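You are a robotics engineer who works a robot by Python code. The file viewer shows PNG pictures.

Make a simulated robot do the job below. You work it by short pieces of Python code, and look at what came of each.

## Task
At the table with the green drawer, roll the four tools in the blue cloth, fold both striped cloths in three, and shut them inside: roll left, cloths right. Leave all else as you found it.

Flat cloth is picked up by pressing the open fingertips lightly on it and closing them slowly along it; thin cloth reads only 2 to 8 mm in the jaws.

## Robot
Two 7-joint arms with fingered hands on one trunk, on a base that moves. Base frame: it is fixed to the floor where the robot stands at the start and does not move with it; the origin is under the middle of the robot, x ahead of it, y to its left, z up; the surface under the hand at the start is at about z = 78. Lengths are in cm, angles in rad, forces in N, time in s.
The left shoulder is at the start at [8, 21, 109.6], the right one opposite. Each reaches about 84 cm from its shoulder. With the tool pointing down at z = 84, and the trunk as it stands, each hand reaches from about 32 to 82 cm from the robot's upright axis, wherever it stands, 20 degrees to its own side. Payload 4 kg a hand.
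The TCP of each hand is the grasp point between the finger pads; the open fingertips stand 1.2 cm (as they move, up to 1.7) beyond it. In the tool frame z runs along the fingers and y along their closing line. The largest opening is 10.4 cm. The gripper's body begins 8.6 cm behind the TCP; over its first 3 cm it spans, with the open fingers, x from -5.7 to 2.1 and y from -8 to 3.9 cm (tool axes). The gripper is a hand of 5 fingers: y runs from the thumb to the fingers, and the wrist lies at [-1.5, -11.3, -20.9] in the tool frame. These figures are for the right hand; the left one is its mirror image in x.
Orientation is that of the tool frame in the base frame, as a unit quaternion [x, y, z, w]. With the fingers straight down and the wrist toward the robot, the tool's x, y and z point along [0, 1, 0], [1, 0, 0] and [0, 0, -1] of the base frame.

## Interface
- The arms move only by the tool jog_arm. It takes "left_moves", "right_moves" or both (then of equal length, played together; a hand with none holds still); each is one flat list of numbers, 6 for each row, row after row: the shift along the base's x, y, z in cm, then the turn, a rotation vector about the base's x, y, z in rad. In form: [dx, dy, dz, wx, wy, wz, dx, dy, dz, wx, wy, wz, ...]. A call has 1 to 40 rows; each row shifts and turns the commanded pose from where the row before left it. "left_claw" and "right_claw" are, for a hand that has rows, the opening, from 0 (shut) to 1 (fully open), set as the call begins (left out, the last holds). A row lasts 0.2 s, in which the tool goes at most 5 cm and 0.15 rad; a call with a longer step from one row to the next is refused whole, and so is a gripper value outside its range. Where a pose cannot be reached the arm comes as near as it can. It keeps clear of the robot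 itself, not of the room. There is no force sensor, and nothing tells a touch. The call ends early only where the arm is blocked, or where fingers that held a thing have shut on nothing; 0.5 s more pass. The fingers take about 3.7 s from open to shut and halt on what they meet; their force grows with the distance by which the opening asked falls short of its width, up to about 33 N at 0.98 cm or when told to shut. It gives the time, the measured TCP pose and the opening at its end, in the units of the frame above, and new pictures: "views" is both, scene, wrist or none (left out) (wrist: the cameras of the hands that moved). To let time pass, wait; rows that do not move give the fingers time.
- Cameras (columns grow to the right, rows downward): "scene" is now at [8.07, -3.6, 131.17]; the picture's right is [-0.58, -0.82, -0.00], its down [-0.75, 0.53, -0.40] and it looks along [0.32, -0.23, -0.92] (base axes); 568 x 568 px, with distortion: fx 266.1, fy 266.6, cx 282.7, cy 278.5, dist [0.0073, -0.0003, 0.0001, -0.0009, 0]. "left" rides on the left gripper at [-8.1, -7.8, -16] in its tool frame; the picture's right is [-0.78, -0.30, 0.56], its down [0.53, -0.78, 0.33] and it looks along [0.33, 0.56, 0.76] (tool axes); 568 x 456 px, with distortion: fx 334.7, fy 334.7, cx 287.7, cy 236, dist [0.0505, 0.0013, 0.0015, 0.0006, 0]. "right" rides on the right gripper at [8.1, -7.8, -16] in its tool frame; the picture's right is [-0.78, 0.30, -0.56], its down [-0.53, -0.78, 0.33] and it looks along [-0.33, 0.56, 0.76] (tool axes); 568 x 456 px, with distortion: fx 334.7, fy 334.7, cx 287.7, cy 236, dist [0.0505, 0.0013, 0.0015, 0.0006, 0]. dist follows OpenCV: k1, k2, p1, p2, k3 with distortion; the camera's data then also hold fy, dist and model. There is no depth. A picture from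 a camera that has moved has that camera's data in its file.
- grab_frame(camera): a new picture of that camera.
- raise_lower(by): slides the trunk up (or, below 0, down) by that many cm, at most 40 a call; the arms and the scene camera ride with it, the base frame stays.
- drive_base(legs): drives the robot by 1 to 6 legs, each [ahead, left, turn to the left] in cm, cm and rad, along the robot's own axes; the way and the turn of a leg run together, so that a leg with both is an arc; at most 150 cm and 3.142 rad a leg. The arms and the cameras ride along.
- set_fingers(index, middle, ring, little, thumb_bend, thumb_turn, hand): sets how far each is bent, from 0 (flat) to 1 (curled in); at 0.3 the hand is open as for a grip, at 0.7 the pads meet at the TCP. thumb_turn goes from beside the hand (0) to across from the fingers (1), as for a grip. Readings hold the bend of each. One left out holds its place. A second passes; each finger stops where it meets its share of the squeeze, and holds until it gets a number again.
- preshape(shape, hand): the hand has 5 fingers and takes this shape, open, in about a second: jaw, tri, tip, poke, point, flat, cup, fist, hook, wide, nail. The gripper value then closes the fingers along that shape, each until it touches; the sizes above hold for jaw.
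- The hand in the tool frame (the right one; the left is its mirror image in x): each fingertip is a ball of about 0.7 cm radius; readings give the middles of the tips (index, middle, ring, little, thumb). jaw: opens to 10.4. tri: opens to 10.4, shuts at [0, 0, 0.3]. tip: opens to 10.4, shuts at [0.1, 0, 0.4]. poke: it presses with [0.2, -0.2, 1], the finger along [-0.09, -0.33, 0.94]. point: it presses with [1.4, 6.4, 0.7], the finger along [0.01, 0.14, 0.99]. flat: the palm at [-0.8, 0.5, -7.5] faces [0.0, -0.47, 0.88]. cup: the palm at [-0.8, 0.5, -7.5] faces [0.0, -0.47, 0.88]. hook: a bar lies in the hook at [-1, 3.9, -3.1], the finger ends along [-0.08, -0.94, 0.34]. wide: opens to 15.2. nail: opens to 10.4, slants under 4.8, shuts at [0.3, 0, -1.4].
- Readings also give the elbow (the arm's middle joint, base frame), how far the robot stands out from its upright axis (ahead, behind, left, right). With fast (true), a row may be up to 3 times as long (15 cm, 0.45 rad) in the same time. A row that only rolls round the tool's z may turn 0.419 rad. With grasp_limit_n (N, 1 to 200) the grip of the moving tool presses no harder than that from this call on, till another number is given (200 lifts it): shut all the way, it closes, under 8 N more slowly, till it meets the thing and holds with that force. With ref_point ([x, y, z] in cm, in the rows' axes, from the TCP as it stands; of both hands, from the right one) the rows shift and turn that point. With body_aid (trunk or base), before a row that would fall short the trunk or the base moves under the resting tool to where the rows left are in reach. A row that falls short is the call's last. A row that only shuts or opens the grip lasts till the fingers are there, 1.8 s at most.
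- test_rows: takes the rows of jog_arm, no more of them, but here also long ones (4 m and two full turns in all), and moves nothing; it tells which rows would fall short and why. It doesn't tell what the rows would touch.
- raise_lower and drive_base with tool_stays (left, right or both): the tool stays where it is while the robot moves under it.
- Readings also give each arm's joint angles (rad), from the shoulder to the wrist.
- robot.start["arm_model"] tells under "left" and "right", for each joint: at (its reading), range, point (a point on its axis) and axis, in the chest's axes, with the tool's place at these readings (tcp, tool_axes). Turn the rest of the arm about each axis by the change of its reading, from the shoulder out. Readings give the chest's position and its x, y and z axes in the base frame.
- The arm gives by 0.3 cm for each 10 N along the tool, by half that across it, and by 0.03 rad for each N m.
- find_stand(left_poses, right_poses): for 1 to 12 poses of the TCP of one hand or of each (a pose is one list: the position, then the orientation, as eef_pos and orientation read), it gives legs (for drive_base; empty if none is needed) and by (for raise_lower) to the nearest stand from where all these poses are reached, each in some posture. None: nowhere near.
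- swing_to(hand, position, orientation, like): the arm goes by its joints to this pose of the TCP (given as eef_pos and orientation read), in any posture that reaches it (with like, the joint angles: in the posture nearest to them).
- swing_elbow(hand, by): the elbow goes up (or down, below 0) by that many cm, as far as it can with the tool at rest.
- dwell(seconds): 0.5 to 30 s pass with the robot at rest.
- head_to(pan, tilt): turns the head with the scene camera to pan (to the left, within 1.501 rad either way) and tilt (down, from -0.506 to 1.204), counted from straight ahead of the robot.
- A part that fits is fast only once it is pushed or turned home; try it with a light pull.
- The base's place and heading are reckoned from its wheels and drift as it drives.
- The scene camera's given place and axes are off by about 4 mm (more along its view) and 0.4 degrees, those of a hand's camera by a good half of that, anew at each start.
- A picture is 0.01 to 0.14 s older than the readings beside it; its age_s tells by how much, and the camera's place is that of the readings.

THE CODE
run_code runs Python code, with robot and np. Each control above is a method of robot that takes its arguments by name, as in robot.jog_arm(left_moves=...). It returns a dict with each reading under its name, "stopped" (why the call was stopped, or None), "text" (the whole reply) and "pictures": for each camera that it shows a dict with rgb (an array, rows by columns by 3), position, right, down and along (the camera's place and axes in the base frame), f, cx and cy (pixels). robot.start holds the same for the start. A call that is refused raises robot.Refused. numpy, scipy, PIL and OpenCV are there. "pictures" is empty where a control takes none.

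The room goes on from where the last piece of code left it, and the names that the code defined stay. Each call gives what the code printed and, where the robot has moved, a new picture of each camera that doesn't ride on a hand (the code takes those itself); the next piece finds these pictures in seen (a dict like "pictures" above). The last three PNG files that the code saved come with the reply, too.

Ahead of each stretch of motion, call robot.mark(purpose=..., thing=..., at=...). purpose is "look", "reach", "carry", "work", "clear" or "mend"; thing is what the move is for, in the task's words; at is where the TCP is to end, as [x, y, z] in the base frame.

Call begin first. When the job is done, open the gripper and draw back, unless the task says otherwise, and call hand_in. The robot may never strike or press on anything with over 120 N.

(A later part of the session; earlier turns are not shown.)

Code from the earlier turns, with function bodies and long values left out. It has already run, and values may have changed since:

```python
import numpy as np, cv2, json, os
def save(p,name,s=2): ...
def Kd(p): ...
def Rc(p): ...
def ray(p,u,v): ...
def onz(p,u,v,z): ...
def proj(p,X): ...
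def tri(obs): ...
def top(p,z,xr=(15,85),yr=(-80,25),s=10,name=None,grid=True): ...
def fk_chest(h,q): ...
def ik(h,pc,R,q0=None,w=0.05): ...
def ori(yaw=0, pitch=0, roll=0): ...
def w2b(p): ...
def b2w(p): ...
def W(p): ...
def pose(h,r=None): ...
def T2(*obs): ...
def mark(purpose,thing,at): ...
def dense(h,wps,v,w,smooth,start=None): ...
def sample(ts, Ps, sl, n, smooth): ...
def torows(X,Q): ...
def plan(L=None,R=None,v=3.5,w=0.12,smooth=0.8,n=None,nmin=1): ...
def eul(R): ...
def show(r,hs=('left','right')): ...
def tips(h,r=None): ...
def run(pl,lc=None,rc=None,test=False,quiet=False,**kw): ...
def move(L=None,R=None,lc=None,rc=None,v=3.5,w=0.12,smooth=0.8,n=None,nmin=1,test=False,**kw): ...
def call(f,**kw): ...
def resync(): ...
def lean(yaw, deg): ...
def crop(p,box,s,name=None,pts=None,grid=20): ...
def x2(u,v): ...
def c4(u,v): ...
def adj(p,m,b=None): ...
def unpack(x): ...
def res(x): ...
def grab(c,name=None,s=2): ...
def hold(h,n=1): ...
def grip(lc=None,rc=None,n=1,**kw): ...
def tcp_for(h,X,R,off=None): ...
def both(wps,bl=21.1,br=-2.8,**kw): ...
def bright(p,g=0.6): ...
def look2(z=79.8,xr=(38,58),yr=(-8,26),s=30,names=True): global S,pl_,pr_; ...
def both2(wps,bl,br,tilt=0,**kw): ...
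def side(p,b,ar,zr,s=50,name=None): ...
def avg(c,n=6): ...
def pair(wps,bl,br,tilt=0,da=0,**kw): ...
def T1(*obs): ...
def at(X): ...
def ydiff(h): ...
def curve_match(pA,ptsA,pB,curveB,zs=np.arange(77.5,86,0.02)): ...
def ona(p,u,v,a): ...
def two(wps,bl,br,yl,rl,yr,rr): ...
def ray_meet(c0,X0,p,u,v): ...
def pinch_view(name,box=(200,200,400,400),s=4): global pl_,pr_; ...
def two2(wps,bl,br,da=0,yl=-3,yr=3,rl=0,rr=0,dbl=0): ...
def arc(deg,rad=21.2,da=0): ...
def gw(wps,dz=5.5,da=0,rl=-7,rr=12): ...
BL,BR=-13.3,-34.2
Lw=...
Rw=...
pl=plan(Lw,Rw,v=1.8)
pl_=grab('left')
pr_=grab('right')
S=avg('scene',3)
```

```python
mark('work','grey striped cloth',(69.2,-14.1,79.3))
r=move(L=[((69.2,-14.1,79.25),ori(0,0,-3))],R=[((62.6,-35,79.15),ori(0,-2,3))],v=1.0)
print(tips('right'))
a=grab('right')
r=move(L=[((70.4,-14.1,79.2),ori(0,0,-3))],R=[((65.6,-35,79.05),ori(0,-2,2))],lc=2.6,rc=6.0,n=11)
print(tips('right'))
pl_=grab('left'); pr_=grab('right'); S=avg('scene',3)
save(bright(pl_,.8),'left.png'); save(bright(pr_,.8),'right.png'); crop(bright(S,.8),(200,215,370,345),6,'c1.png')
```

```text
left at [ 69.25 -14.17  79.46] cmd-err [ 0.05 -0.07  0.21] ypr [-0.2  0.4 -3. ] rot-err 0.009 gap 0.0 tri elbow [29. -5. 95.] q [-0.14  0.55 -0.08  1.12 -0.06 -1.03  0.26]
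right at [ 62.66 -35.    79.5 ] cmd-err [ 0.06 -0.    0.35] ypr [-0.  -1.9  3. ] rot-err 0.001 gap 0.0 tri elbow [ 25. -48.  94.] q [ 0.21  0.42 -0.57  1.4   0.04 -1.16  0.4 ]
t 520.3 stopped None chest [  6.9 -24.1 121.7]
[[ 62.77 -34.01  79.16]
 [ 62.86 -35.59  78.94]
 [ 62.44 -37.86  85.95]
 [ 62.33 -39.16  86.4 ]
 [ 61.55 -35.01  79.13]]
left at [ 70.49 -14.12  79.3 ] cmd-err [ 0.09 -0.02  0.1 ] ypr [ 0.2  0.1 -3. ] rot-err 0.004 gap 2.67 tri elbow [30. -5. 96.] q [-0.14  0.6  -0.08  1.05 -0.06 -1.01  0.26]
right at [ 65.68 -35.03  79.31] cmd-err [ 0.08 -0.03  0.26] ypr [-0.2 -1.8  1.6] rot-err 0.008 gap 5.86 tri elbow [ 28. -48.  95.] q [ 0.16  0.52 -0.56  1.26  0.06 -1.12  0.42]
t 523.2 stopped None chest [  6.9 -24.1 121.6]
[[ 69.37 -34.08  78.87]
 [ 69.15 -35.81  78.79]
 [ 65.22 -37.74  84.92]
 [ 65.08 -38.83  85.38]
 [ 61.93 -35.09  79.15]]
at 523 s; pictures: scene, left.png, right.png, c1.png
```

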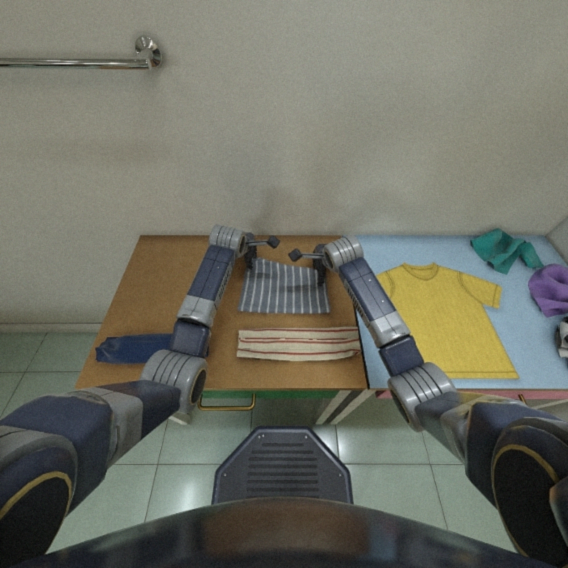

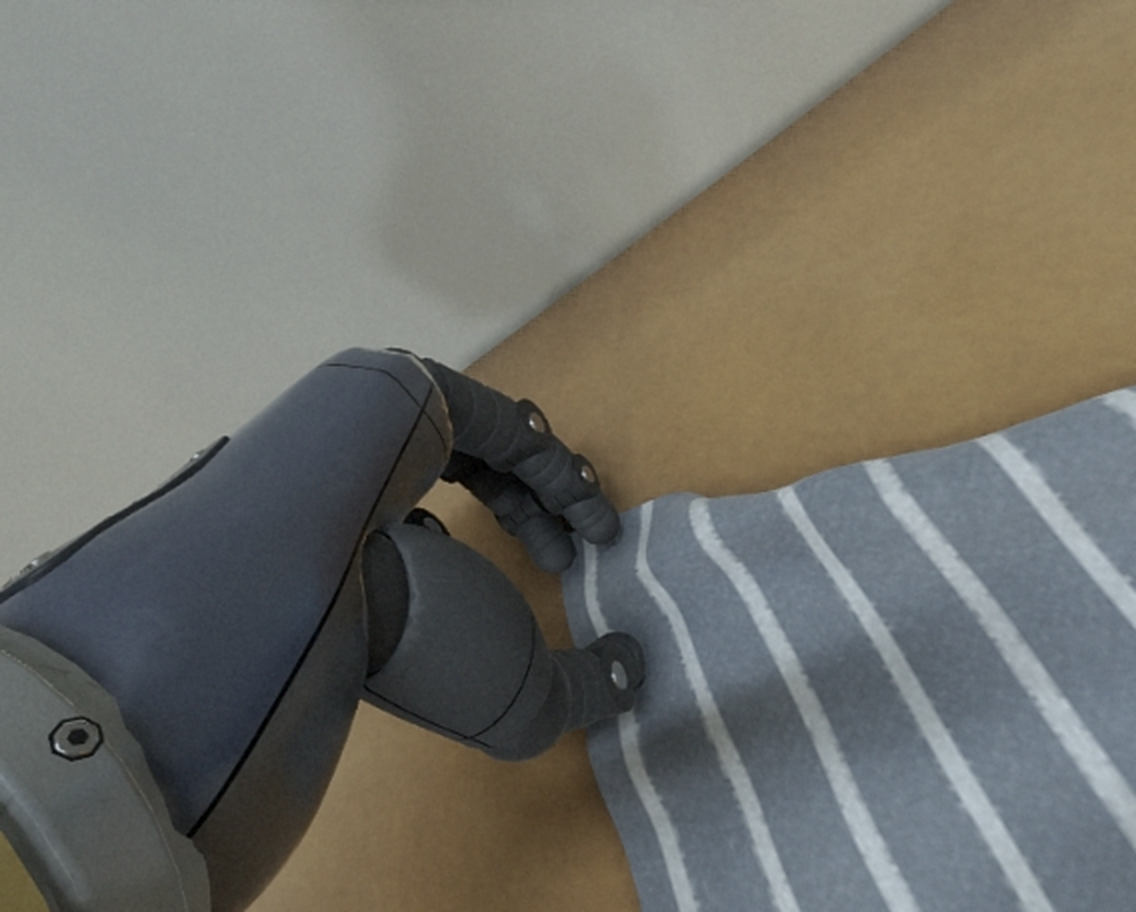

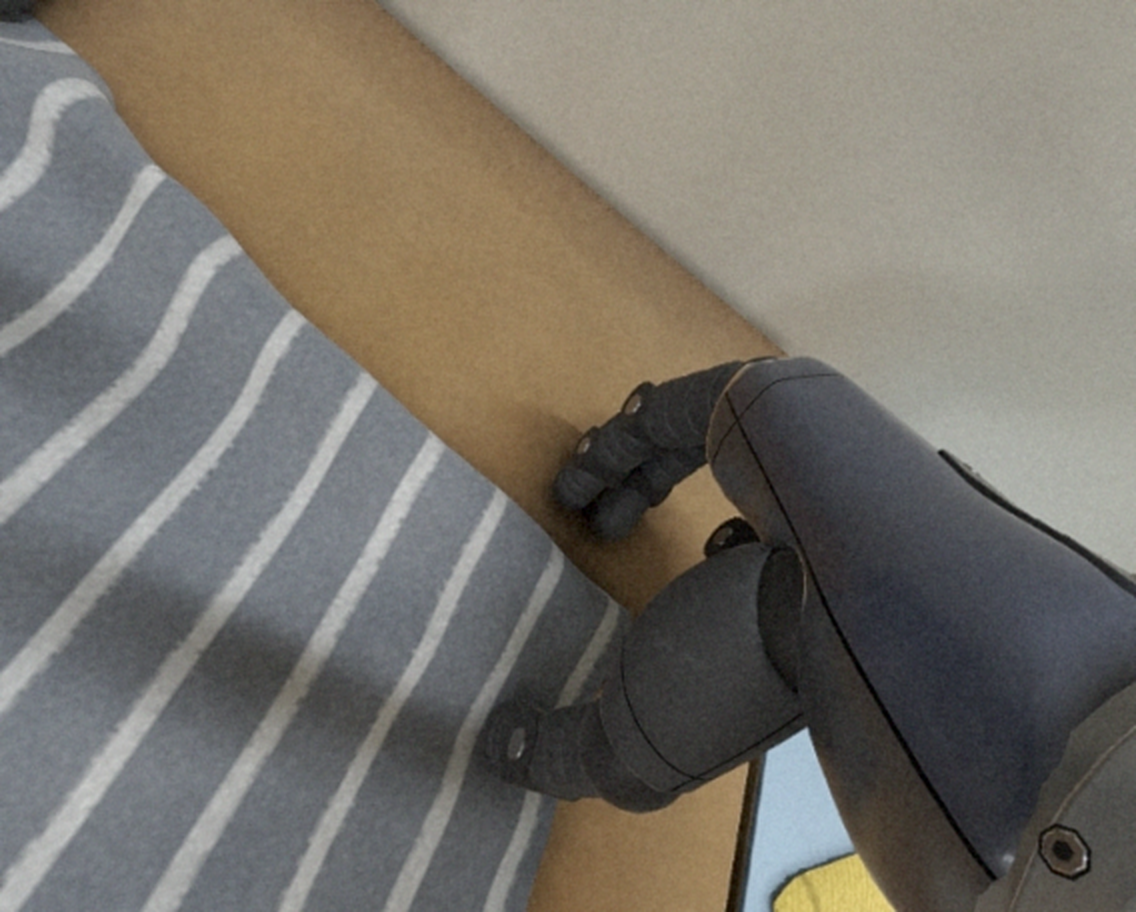

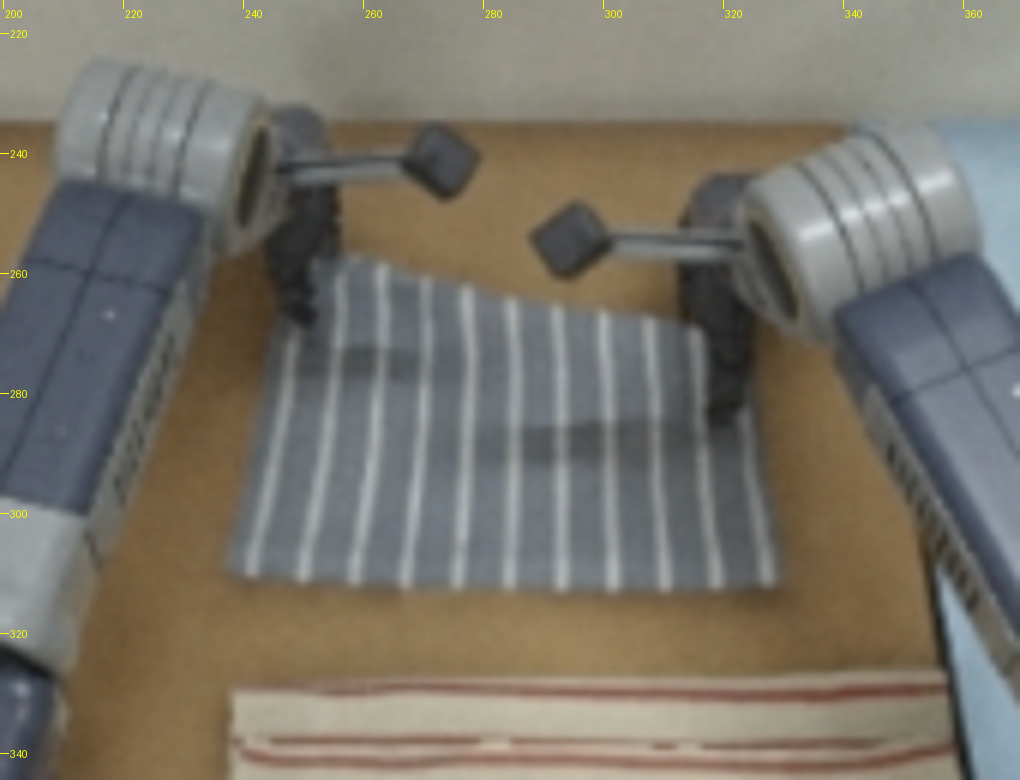

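```python
pl_=avg('left',3); pr_=avg('right',3); S=avg('scene',4)
top(bright(pr_,.8),78.9,xr=(46,76),yr=(-42,-8),s=30,name='tr.png')
top(bright(S,.8),78.9,xr=(44,76),yr=(-42,-8),s=30,name='ts.png')
top(bright(pl_,.8),78.9,xr=(46,76),yr=(-42,-8),s=30,name='tl.png')
```

```text
at 523 s; pictures: tr.png, ts.png, tl.png
```

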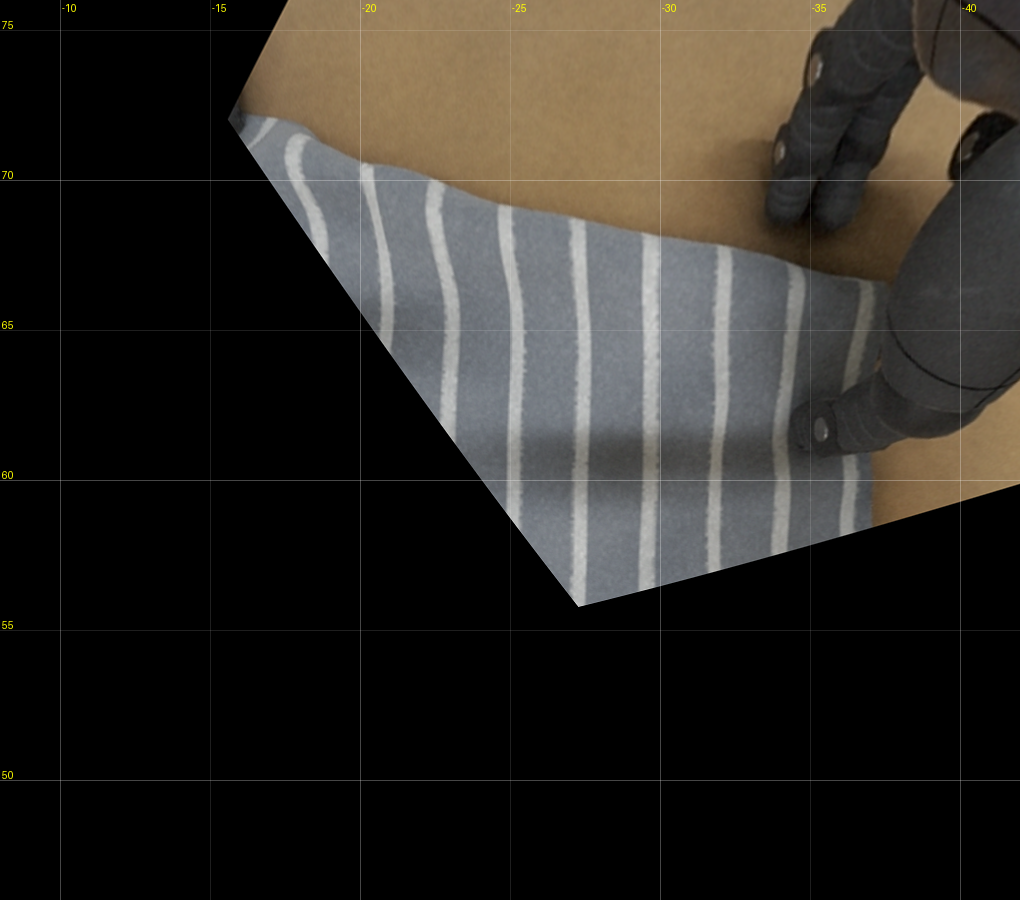

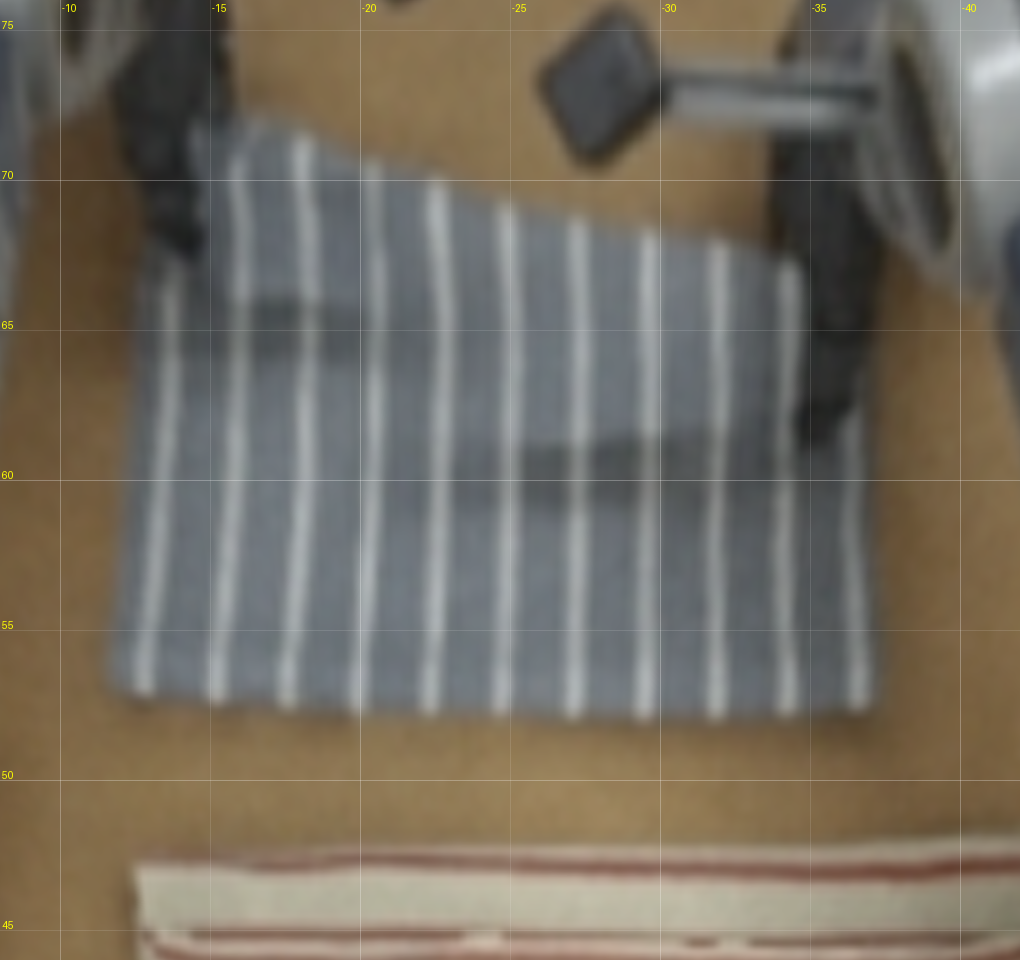

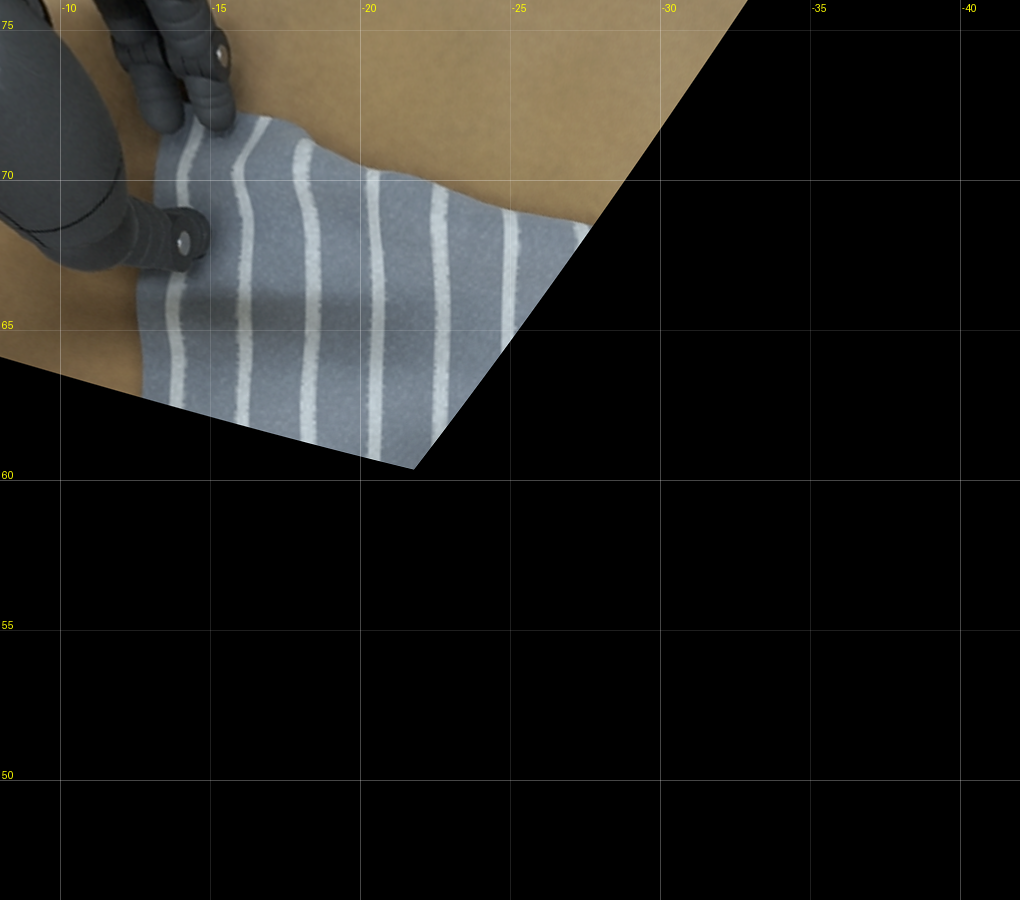

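```python
mark('reach','grey striped cloth',(63.3,-14.3,79.0))
RL0=ori(-2,0,-4)
r=move(L=[((70.0,-14.1,81.2),RL0,1.5),((64.0,-14.3,81.2),RL0,3),((63.3,-14.3,79.0),RL0,1.2)],lc=1.9)
print(tips('left'))
mark('mend','grey striped cloth',(59.7,-14.2,79.0))
r=move(L=[((59.7,-14.2,79.0),RL0)],R=[((62.0,-35,79.1),ori(0,-1,2))],v=0.9)
print(tips('left')); print(tips('right'))
pl_=grab('left'); pr_=grab('right'); S=avg('scene',3)
top(bright(S,.8),78.9,xr=(44,76),yr=(-42,-8),s=30,name='ts.png')
save(bright(pl_,.8),'left.png'); save(bright(pr_,.8),'right.png')
```

```text
left at [ 63.44 -14.29  79.31] cmd-err [0.14 0.01 0.31] ypr [-1.9  0.1 -3.9] rot-err 0.003 gap 2.02 tri elbow [24. -4. 93.] q [-0.15  0.37 -0.08  1.38 -0.04 -1.1   0.23]
t 525.2 stopped None chest [  6.8 -24.  121.6]
[[ 65.02 -15.21  78.91]
 [ 65.17 -13.47  79.  ]
 [ 62.81 -11.38  84.66]
 [ 62.75 -10.2   85.34]
 [ 61.74 -14.27  79.  ]]
STOPPED time: 526.7
left_eef_pos: [53.39, -34.44, 79.43]
left_orientation: [0.827, 0.561, -0.025, 0.022]
left_finger_gap: 1.99
left_shape: tri
left_bend: [0.63, 0.63, 0.95, 0.96, 0.62, 1.0]
left_fingertips: [[-0.84, 1.61, 0.46], [0.9, 1.7, 0.25], [2.52, -0.71, -5.54], [3.64, -0.81, -6.3], [-0.05, -1.98, 0.27]]
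left_joint angles: [-0.152, 0.314, -0.086, 1.452, -0.056, -1.112, 0.243]
left_elbow: [19.4, -11.3, 92.5]
right_eef_pos: [48.41, -54.6, 79.28]
right_orientation: [0.818, 0.575, 0.006, -0.016]
right_finger_gap: 5.11
right_shape: tri
right_bend: [0.5, 0.48, 0.97, 0.98, 0.51, 1.0]
right_fingertips: [[0.9, 3.28, 0.38], [-0.9, 3.65, 0.26], [-2.43, -0.75, -5.94], [-3.62, -0.81, -6.57], [-0.04, -2.89, 0.35]]
right_joint angles: [0.182, 0.45, -0.571, 1.346, 0.023, -1.134, 0.417]
right_elbow: [7.9, -54.1, 93.9]
left joints allow a turn about the tool's z of: [2.269, -2.269]
right joints allow a turn about the tool's z of: [1.92, -1.92]
trunk travel left (down, up): [-59.2, 24.8]
robot x, y, heading: [-1.71, -24.69, -0.348]
stands out: [64.0, 27.0, 28.0, 30.0]
chest position: [-1.57, -25.0, 121.64]
chest axes: [[0.9397, -0.3419, -0.0024], [0.3419, 0.9397, 0.0001], [0.0022, -0.001, 1.0]]
head pan, tilt: [0.002, 0.951]
stopped in row 4 (left hand): the held thing left the tool; the commanded pose is now the measured one
left at [ 61.91 -14.29  79.43] cmd-err [ 2.21 -0.09  0.43] ypr [-1.9  0.5 -3.8] rot-err 0.009 gap 1.99 tri elbow [22. -4. 92.] q [-0.15  0.31 -0.09  1.45 -0.06 -1.11  0.24]
right at [ 64.06 -34.95  79.28] cmd-err [2.06 0.05 0.18] ypr [ 0.  -1.1  1.6] rot-err 0.007 gap 5.11 tri elbow [ 26. -48.  94.] q [ 0.18  0.45 -0.57  1.35  0.02 -1.13  0.42]
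t 526.7 stopped stopped in row 4 (left hand): the held thing left the tool; the commanded pose is now the measured one chest [  7.  -24.1 121.6]
[[ 63.49 -15.21  79.04]
 [ 63.64 -13.47  79.14]
 [ 61.24 -11.39  84.79]
 [ 61.18 -10.22  85.47]
 [ 59.93 -14.3   79.15]]
[[ 67.33 -34.03  78.86]
 [ 67.7  -35.84  78.92]
 [ 63.42 -37.54  85.16]
 [ 63.38 -38.75  85.76]
 [ 61.16 -34.98  78.98]]
at 527 s; pictures: scene, ts.png, left.png, right.png
```

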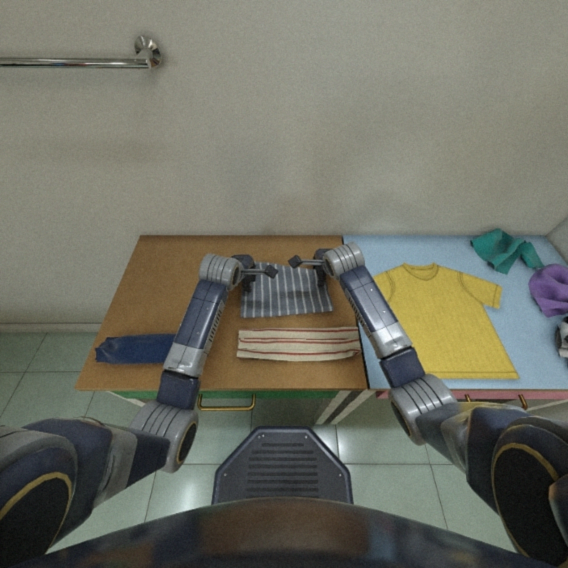

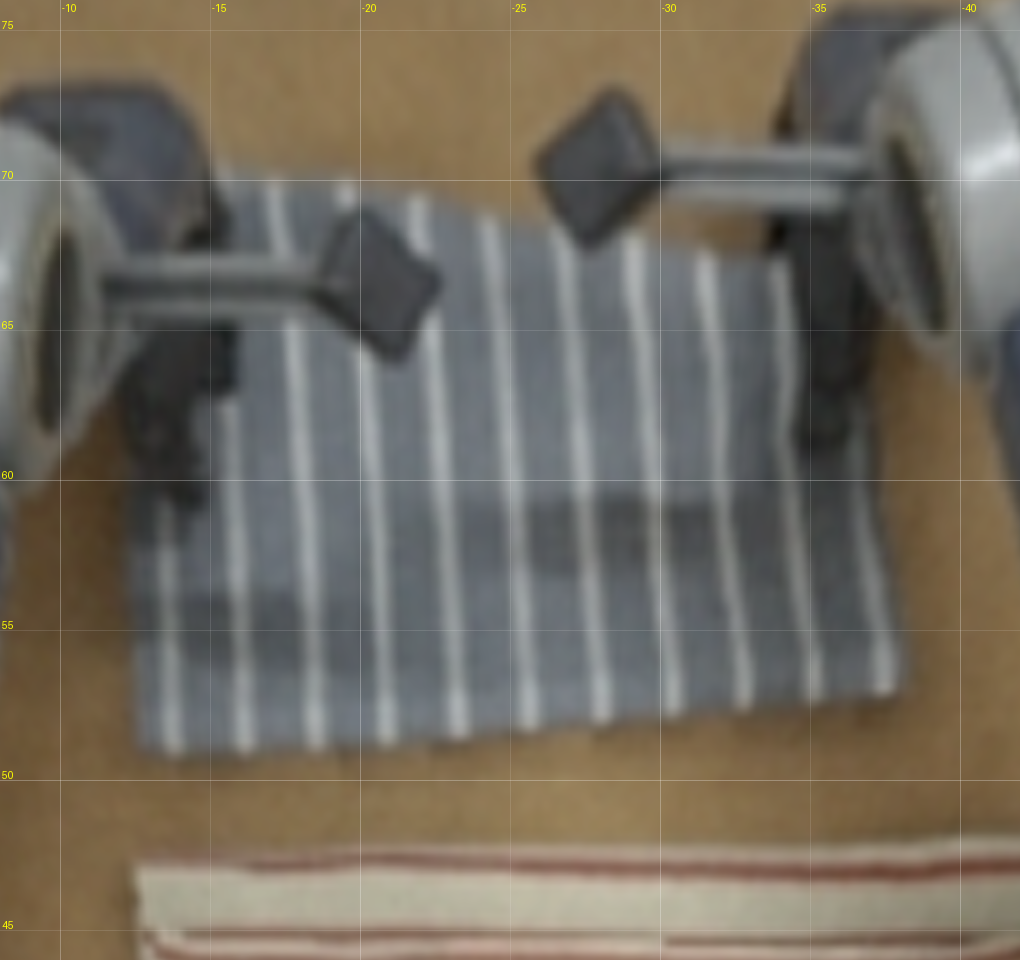

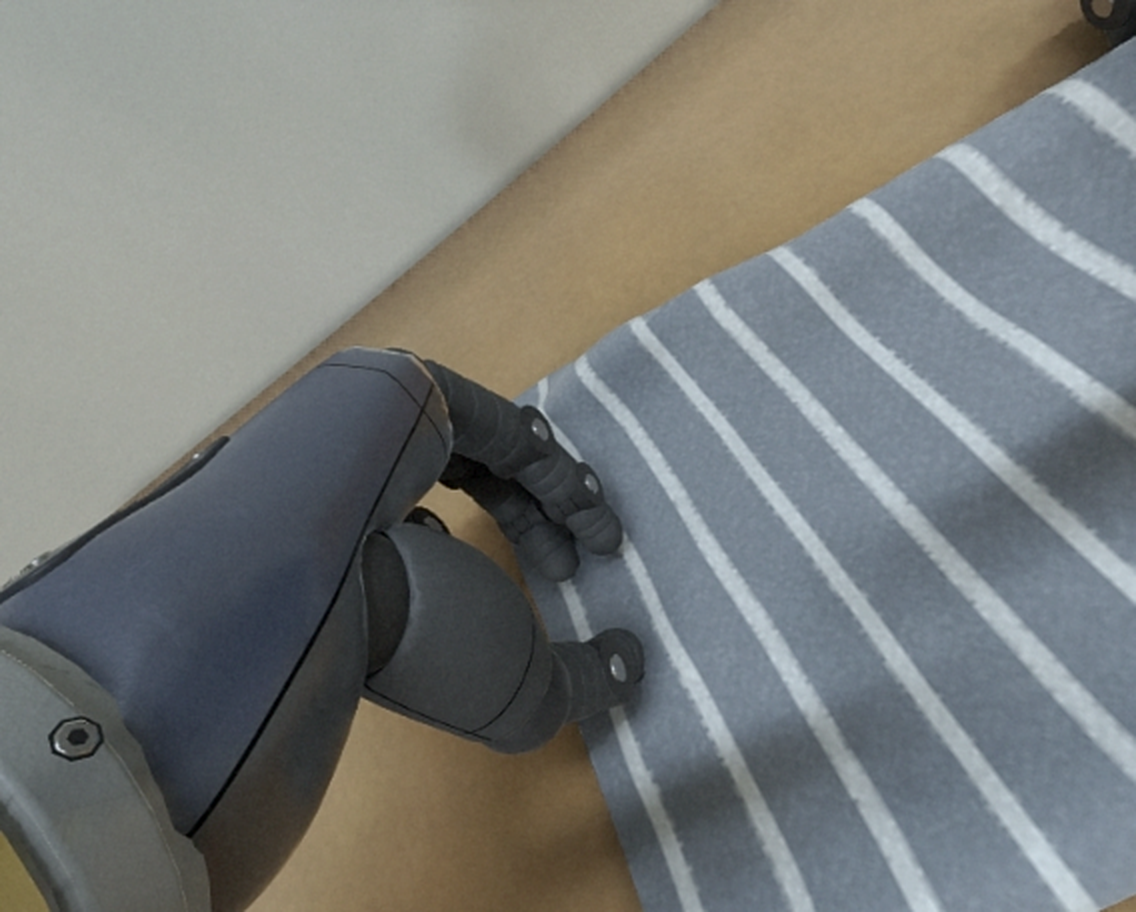

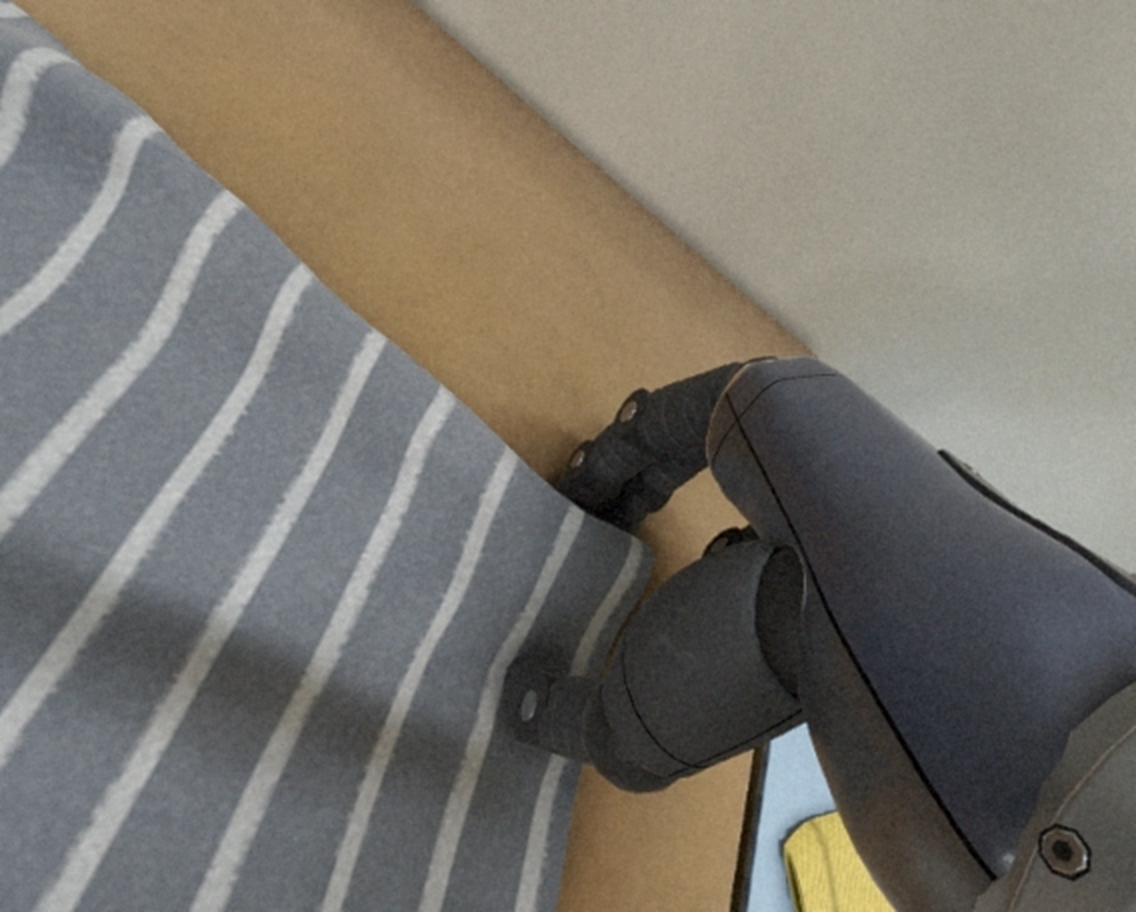

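```python
r=move(L=[((60.1,-14.2,79.2),RL0)],R=[((62.0,-35,79.15),ori(0,0,2))],rc=7.2,n=6)
print(tips('left')); print(tips('right'))
pl_=grab('left'); pr_=grab('right'); S=avg('scene',3)
top(bright(S,.8),78.9,xr=(44,76),yr=(-42,-8),s=30,name='ts.png')
save(bright(pl_,.8),'left.png'); save(bright(pr_,.8),'right.png')
```

```text
left at [ 60.1  -14.24  79.34] cmd-err [ 0.   -0.04  0.14] ypr [-1.9  0.1 -3.9] rot-err 0.003 gap 1.89 tri elbow [20. -4. 92.] q [-0.16  0.26 -0.09  1.51 -0.06 -1.13  0.25]
right at [ 61.96 -34.97  79.26] cmd-err [-0.04  0.03  0.11] ypr [ 0.  -0.   2.1] rot-err 0.002 gap 7.35 tri elbow [ 23. -48.  93.] q [ 0.21  0.36 -0.57  1.44 -0.01 -1.13  0.41]
t 528.8 stopped None chest [  6.9 -24.1 121.7]
[[ 61.68 -15.16  78.94]
 [ 61.84 -13.37  78.89]
 [ 59.48 -11.32  84.69]
 [ 59.41 -10.15  85.37]
 [ 58.5  -14.19  79.01]]
[[ 66.27 -34.07  78.87]
 [ 66.37 -35.88  78.81]
 [ 61.28 -37.67  84.79]
 [ 61.08 -38.89  85.3 ]
 [ 57.54 -34.96  78.99]]
at 529 s; pictures: scene, ts.png, left.png, right.png
```

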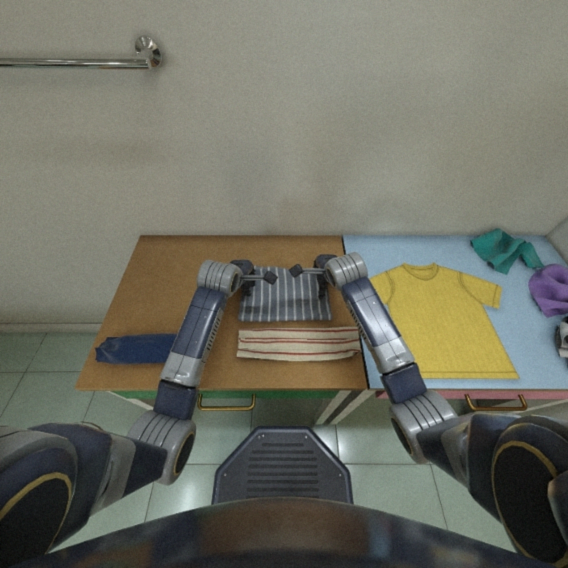

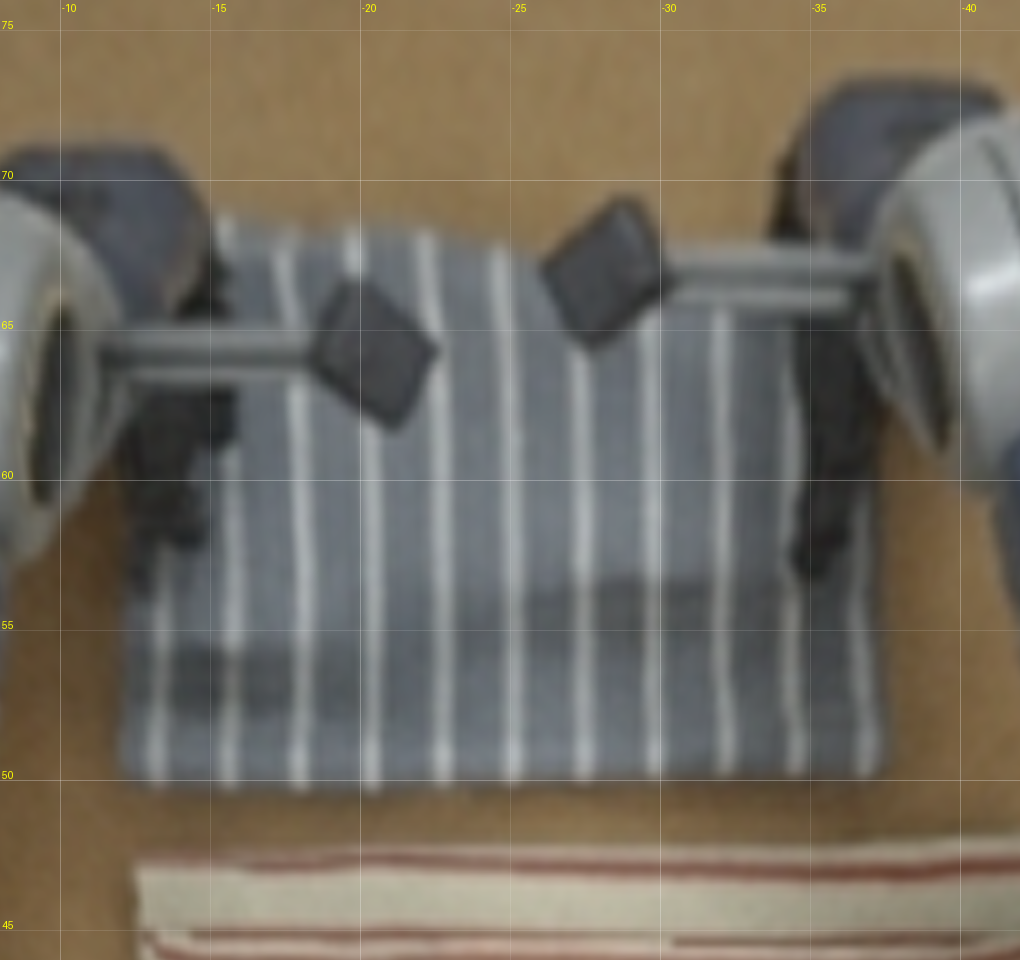

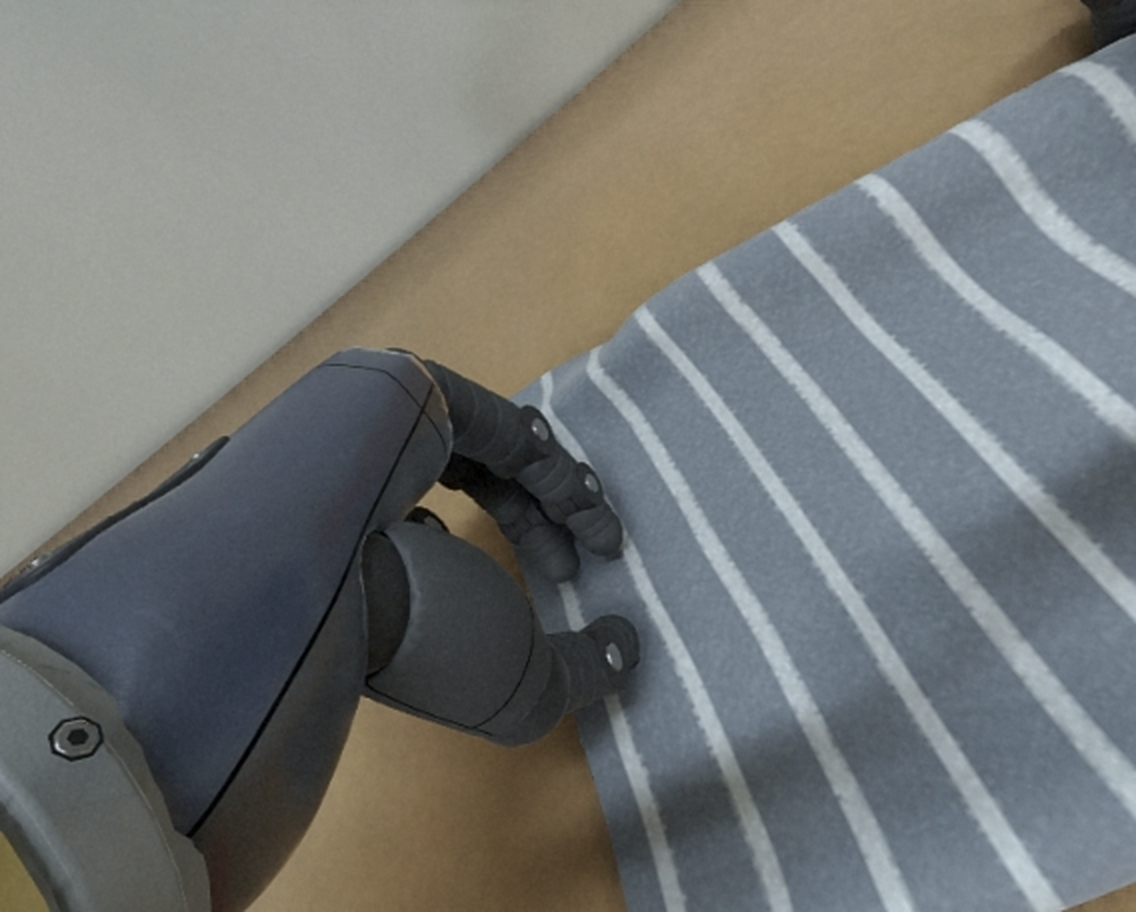

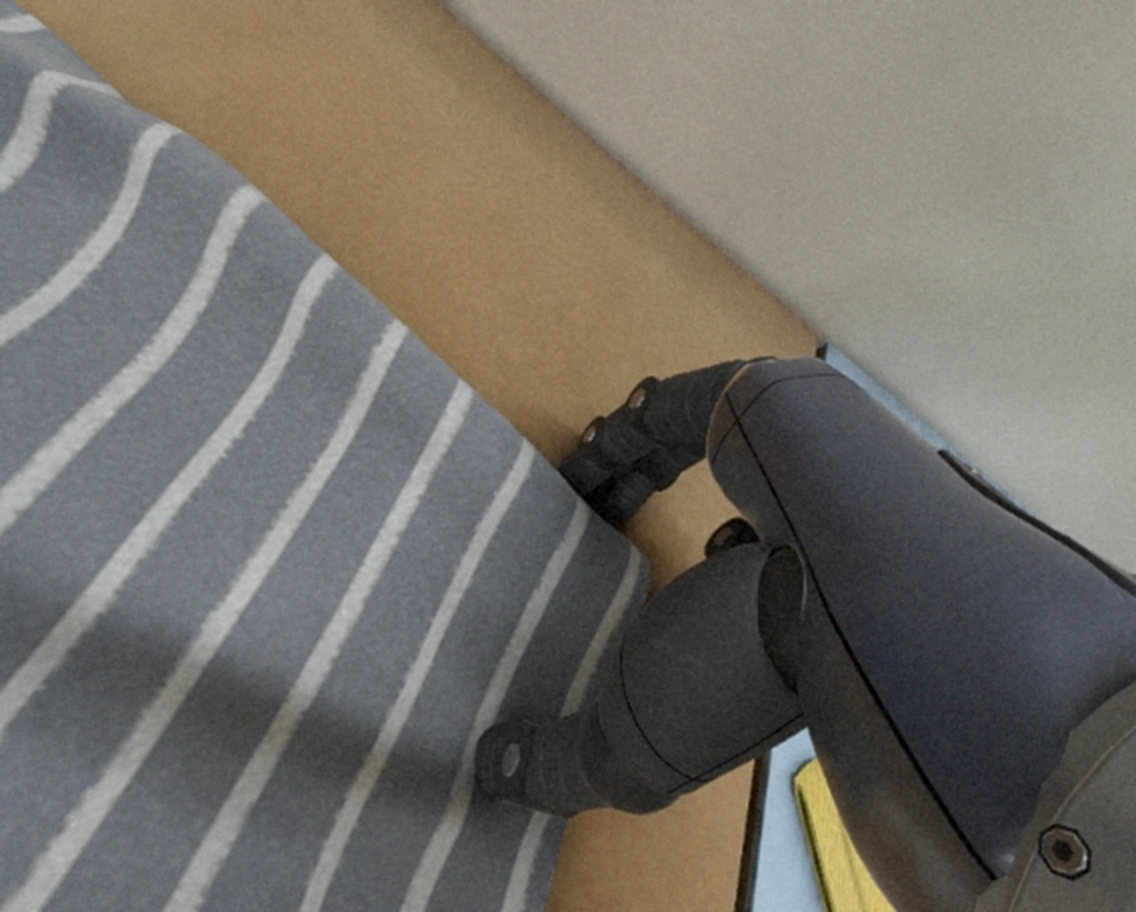

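```python
pl_=avg('left',3); pr_=avg('right',3)
cl={9:[(536,35),(548,42),(556,55),(568,67)],8:[(480,63),(495,78),(512,100),(535,120),(568,142)],7:[(433,90),(452,113),(480,146),(520,180),(568,210)]}
cr={9:[(265,222),(255,245),(240,275),(222,310),(205,345),(185,390)],8:[(234,192),(222,220),(200,260),(180,300),(155,345)],7:[(199,161),(190,185),(165,222),(135,262),(100,310)]}
for k in (9,8,7): print(k); print(curve_match(pl_,cl[k],pr_,cr[k],zs=np.arange(77.8,83,0.02)))
top(bright(pr_,.8),78.9,xr=(46,76),yr=(-42,-8),s=30,name='tr.png')
top(bright(pl_,.8),78.9,xr=(46,76),yr=(-42,-8),s=30,name='tl.png')
```

```text
9
[[ 65.44 -32.06  79.56   0.1 ]
 [ 64.67 -32.09  79.5    0.1 ]
 [ 64.35 -32.33  78.64   0.  ]
 [ 63.63 -32.42  78.2    0.2 ]]
8
[[ 65.95 -29.55  79.72   0.1 ]
 [ 65.08 -29.76  79.     0.  ]
 [ 64.06 -29.98  77.84   0.2 ]
 [ 62.24 -29.89  77.8    1.7 ]
 [ 60.24 -29.96  77.8    1.8 ]]
7
[[ 66.17 -27.02  79.92   0.1 ]
 [ 65.05 -27.28  78.62   0.1 ]
 [ 62.59 -27.25  77.94   0.2 ]
 [ 59.47 -27.16  78.44   0.1 ]
 [ 56.98 -27.34  78.96  10.3 ]]
at 529 s; pictures: tr.png, tl.png
```

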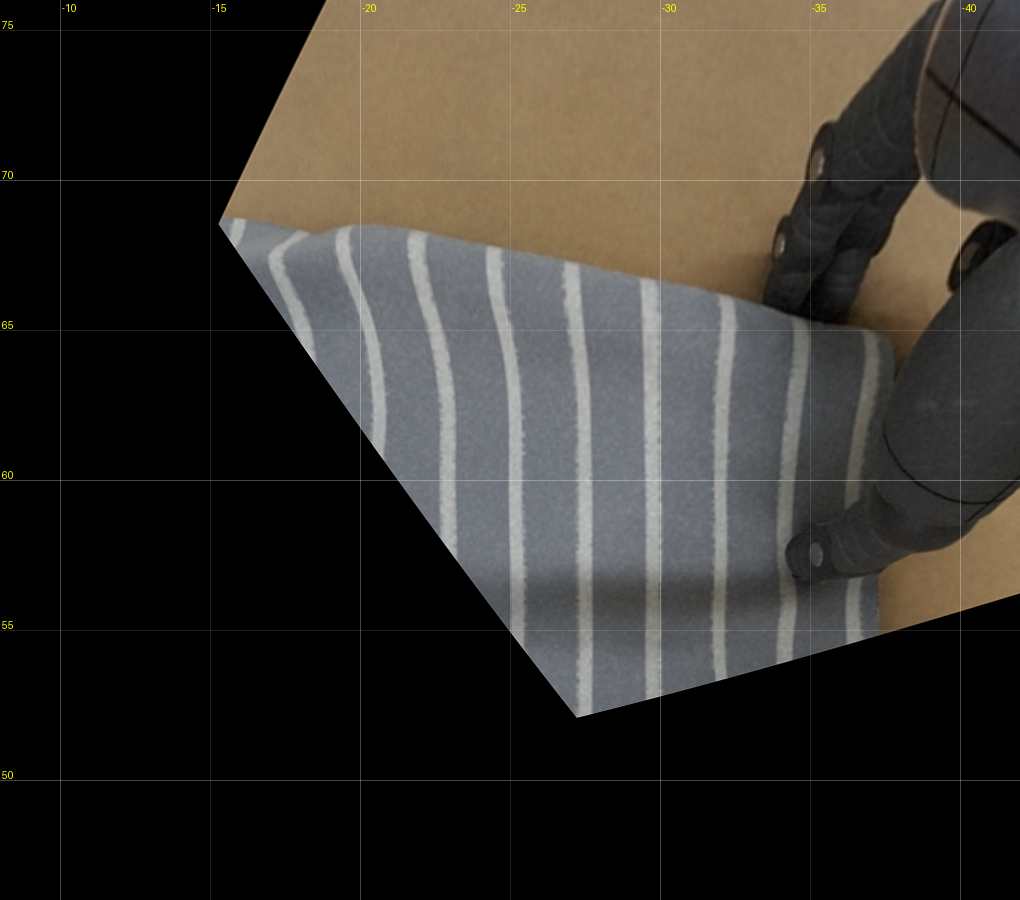

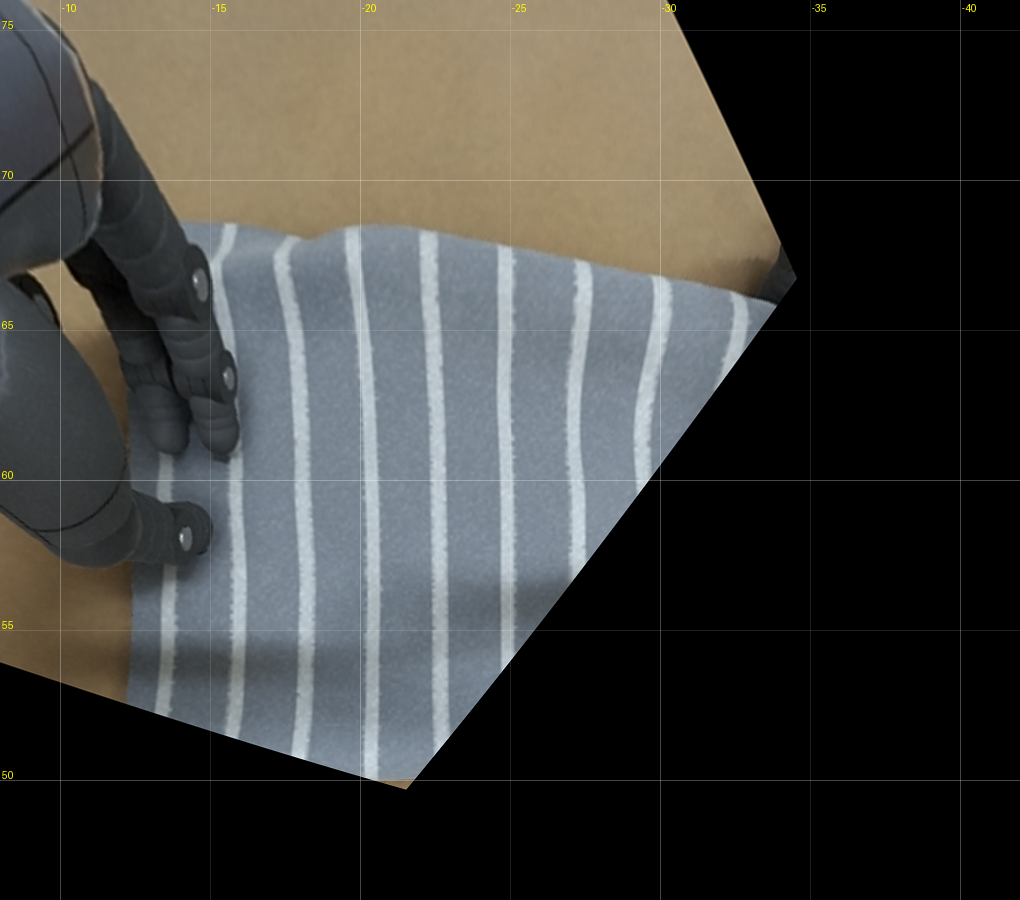

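```python
mark('reach','grey striped cloth',(60.5,-34.8,79.0))
RR0=ori(1,0,4)
r=move(R=[((61.9,-35,81.7),ori(0,0,3),1.8),((60.6,-34.8,81.2),RR0,0.22),((60.45,-34.8,78.95),RR0,1.0)],rc=2.0)
r=move(L=[((60.05,-14.2,78.95),RL0)],R=[((60.45,-34.8,78.9),RR0)],n=1)
print(tips('left')); print(tips('right'))
pinch_view('c1.png',box=(220,220,400,400),s=3)
mark('work','grey striped cloth',(60.4,-34.8,79.0))
r=grip(lc=0,rc=0,n=6,grasp_limit_n=6); print(ydiff('left'),ydiff('right'))
pinch_view('c2.png',box=(220,220,400,400),s=3)
S=avg('scene',3); top(bright(S,.8),78.9,xr=(44,76),yr=(-42,-8),s=30,name='ts.png')
```

```text
right at [ 60.52 -34.74  79.33] cmd-err [0.07 0.06 0.38] ypr [1.2 0.5 4. ] rot-err 0.009 gap 1.96 tri elbow [ 22. -48.  92.] q [ 0.23  0.3  -0.56  1.5   0.01 -1.12  0.36]
t 531.6 stopped None chest [  6.9 -24.  121.7]
left at [ 59.92 -14.21  79.34] cmd-err [-0.13 -0.01  0.39] ypr [-1.9  0.1 -3.9] rot-err 0.003 gap 1.89 tri elbow [20. -4. 92.] q [-0.15  0.26 -0.09  1.52 -0.06 -1.13  0.25]
right at [ 60.48 -34.74  79.31] cmd-err [0.03 0.06 0.41] ypr [1.  0.4 3.9] rot-err 0.007 gap 2.18 tri elbow [ 22. -48.  92.] q [ 0.23  0.3  -0.56  1.5   0.01 -1.12  0.36]
t 532.5 stopped None chest [  6.8 -24.1 121.7]
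[[ 61.5  -15.13  78.94]
 [ 61.5  -13.39  78.8 ]
 [ 59.3  -11.29  84.69]
 [ 59.23 -10.12  85.37]
 [ 58.2  -14.16  79.05]]
[[ 62.15 -33.8   78.98]
 [ 62.24 -35.5   78.94]
 [ 59.77 -37.62  84.62]
 [ 59.73 -38.79  85.14]
 [ 58.68 -34.77  78.99]]
left at [ 59.97 -14.27  79.27] cmd-err [-0.08 -0.07  0.32] ypr [-1.9  0.  -3.9] rot-err 0.003 gap 0.03 tri elbow [20. -4. 92.] q [-0.16  0.26 -0.09  1.51 -0.06 -1.13  0.25]
right at [ 60.54 -34.71  79.43] cmd-err [0.09 0.09 0.53] ypr [1.2 0.6 4.1] rot-err 0.010 gap 0.0 tri elbow [ 22. -48.  93.] q [ 0.23  0.31 -0.56  1.5   0.01 -1.12  0.36]
t 535.4 stopped None chest [  6.8 -24.  121.7]
1.21 1.25
at 535 s; pictures: scene, c1.png, c2.png, ts.png
```

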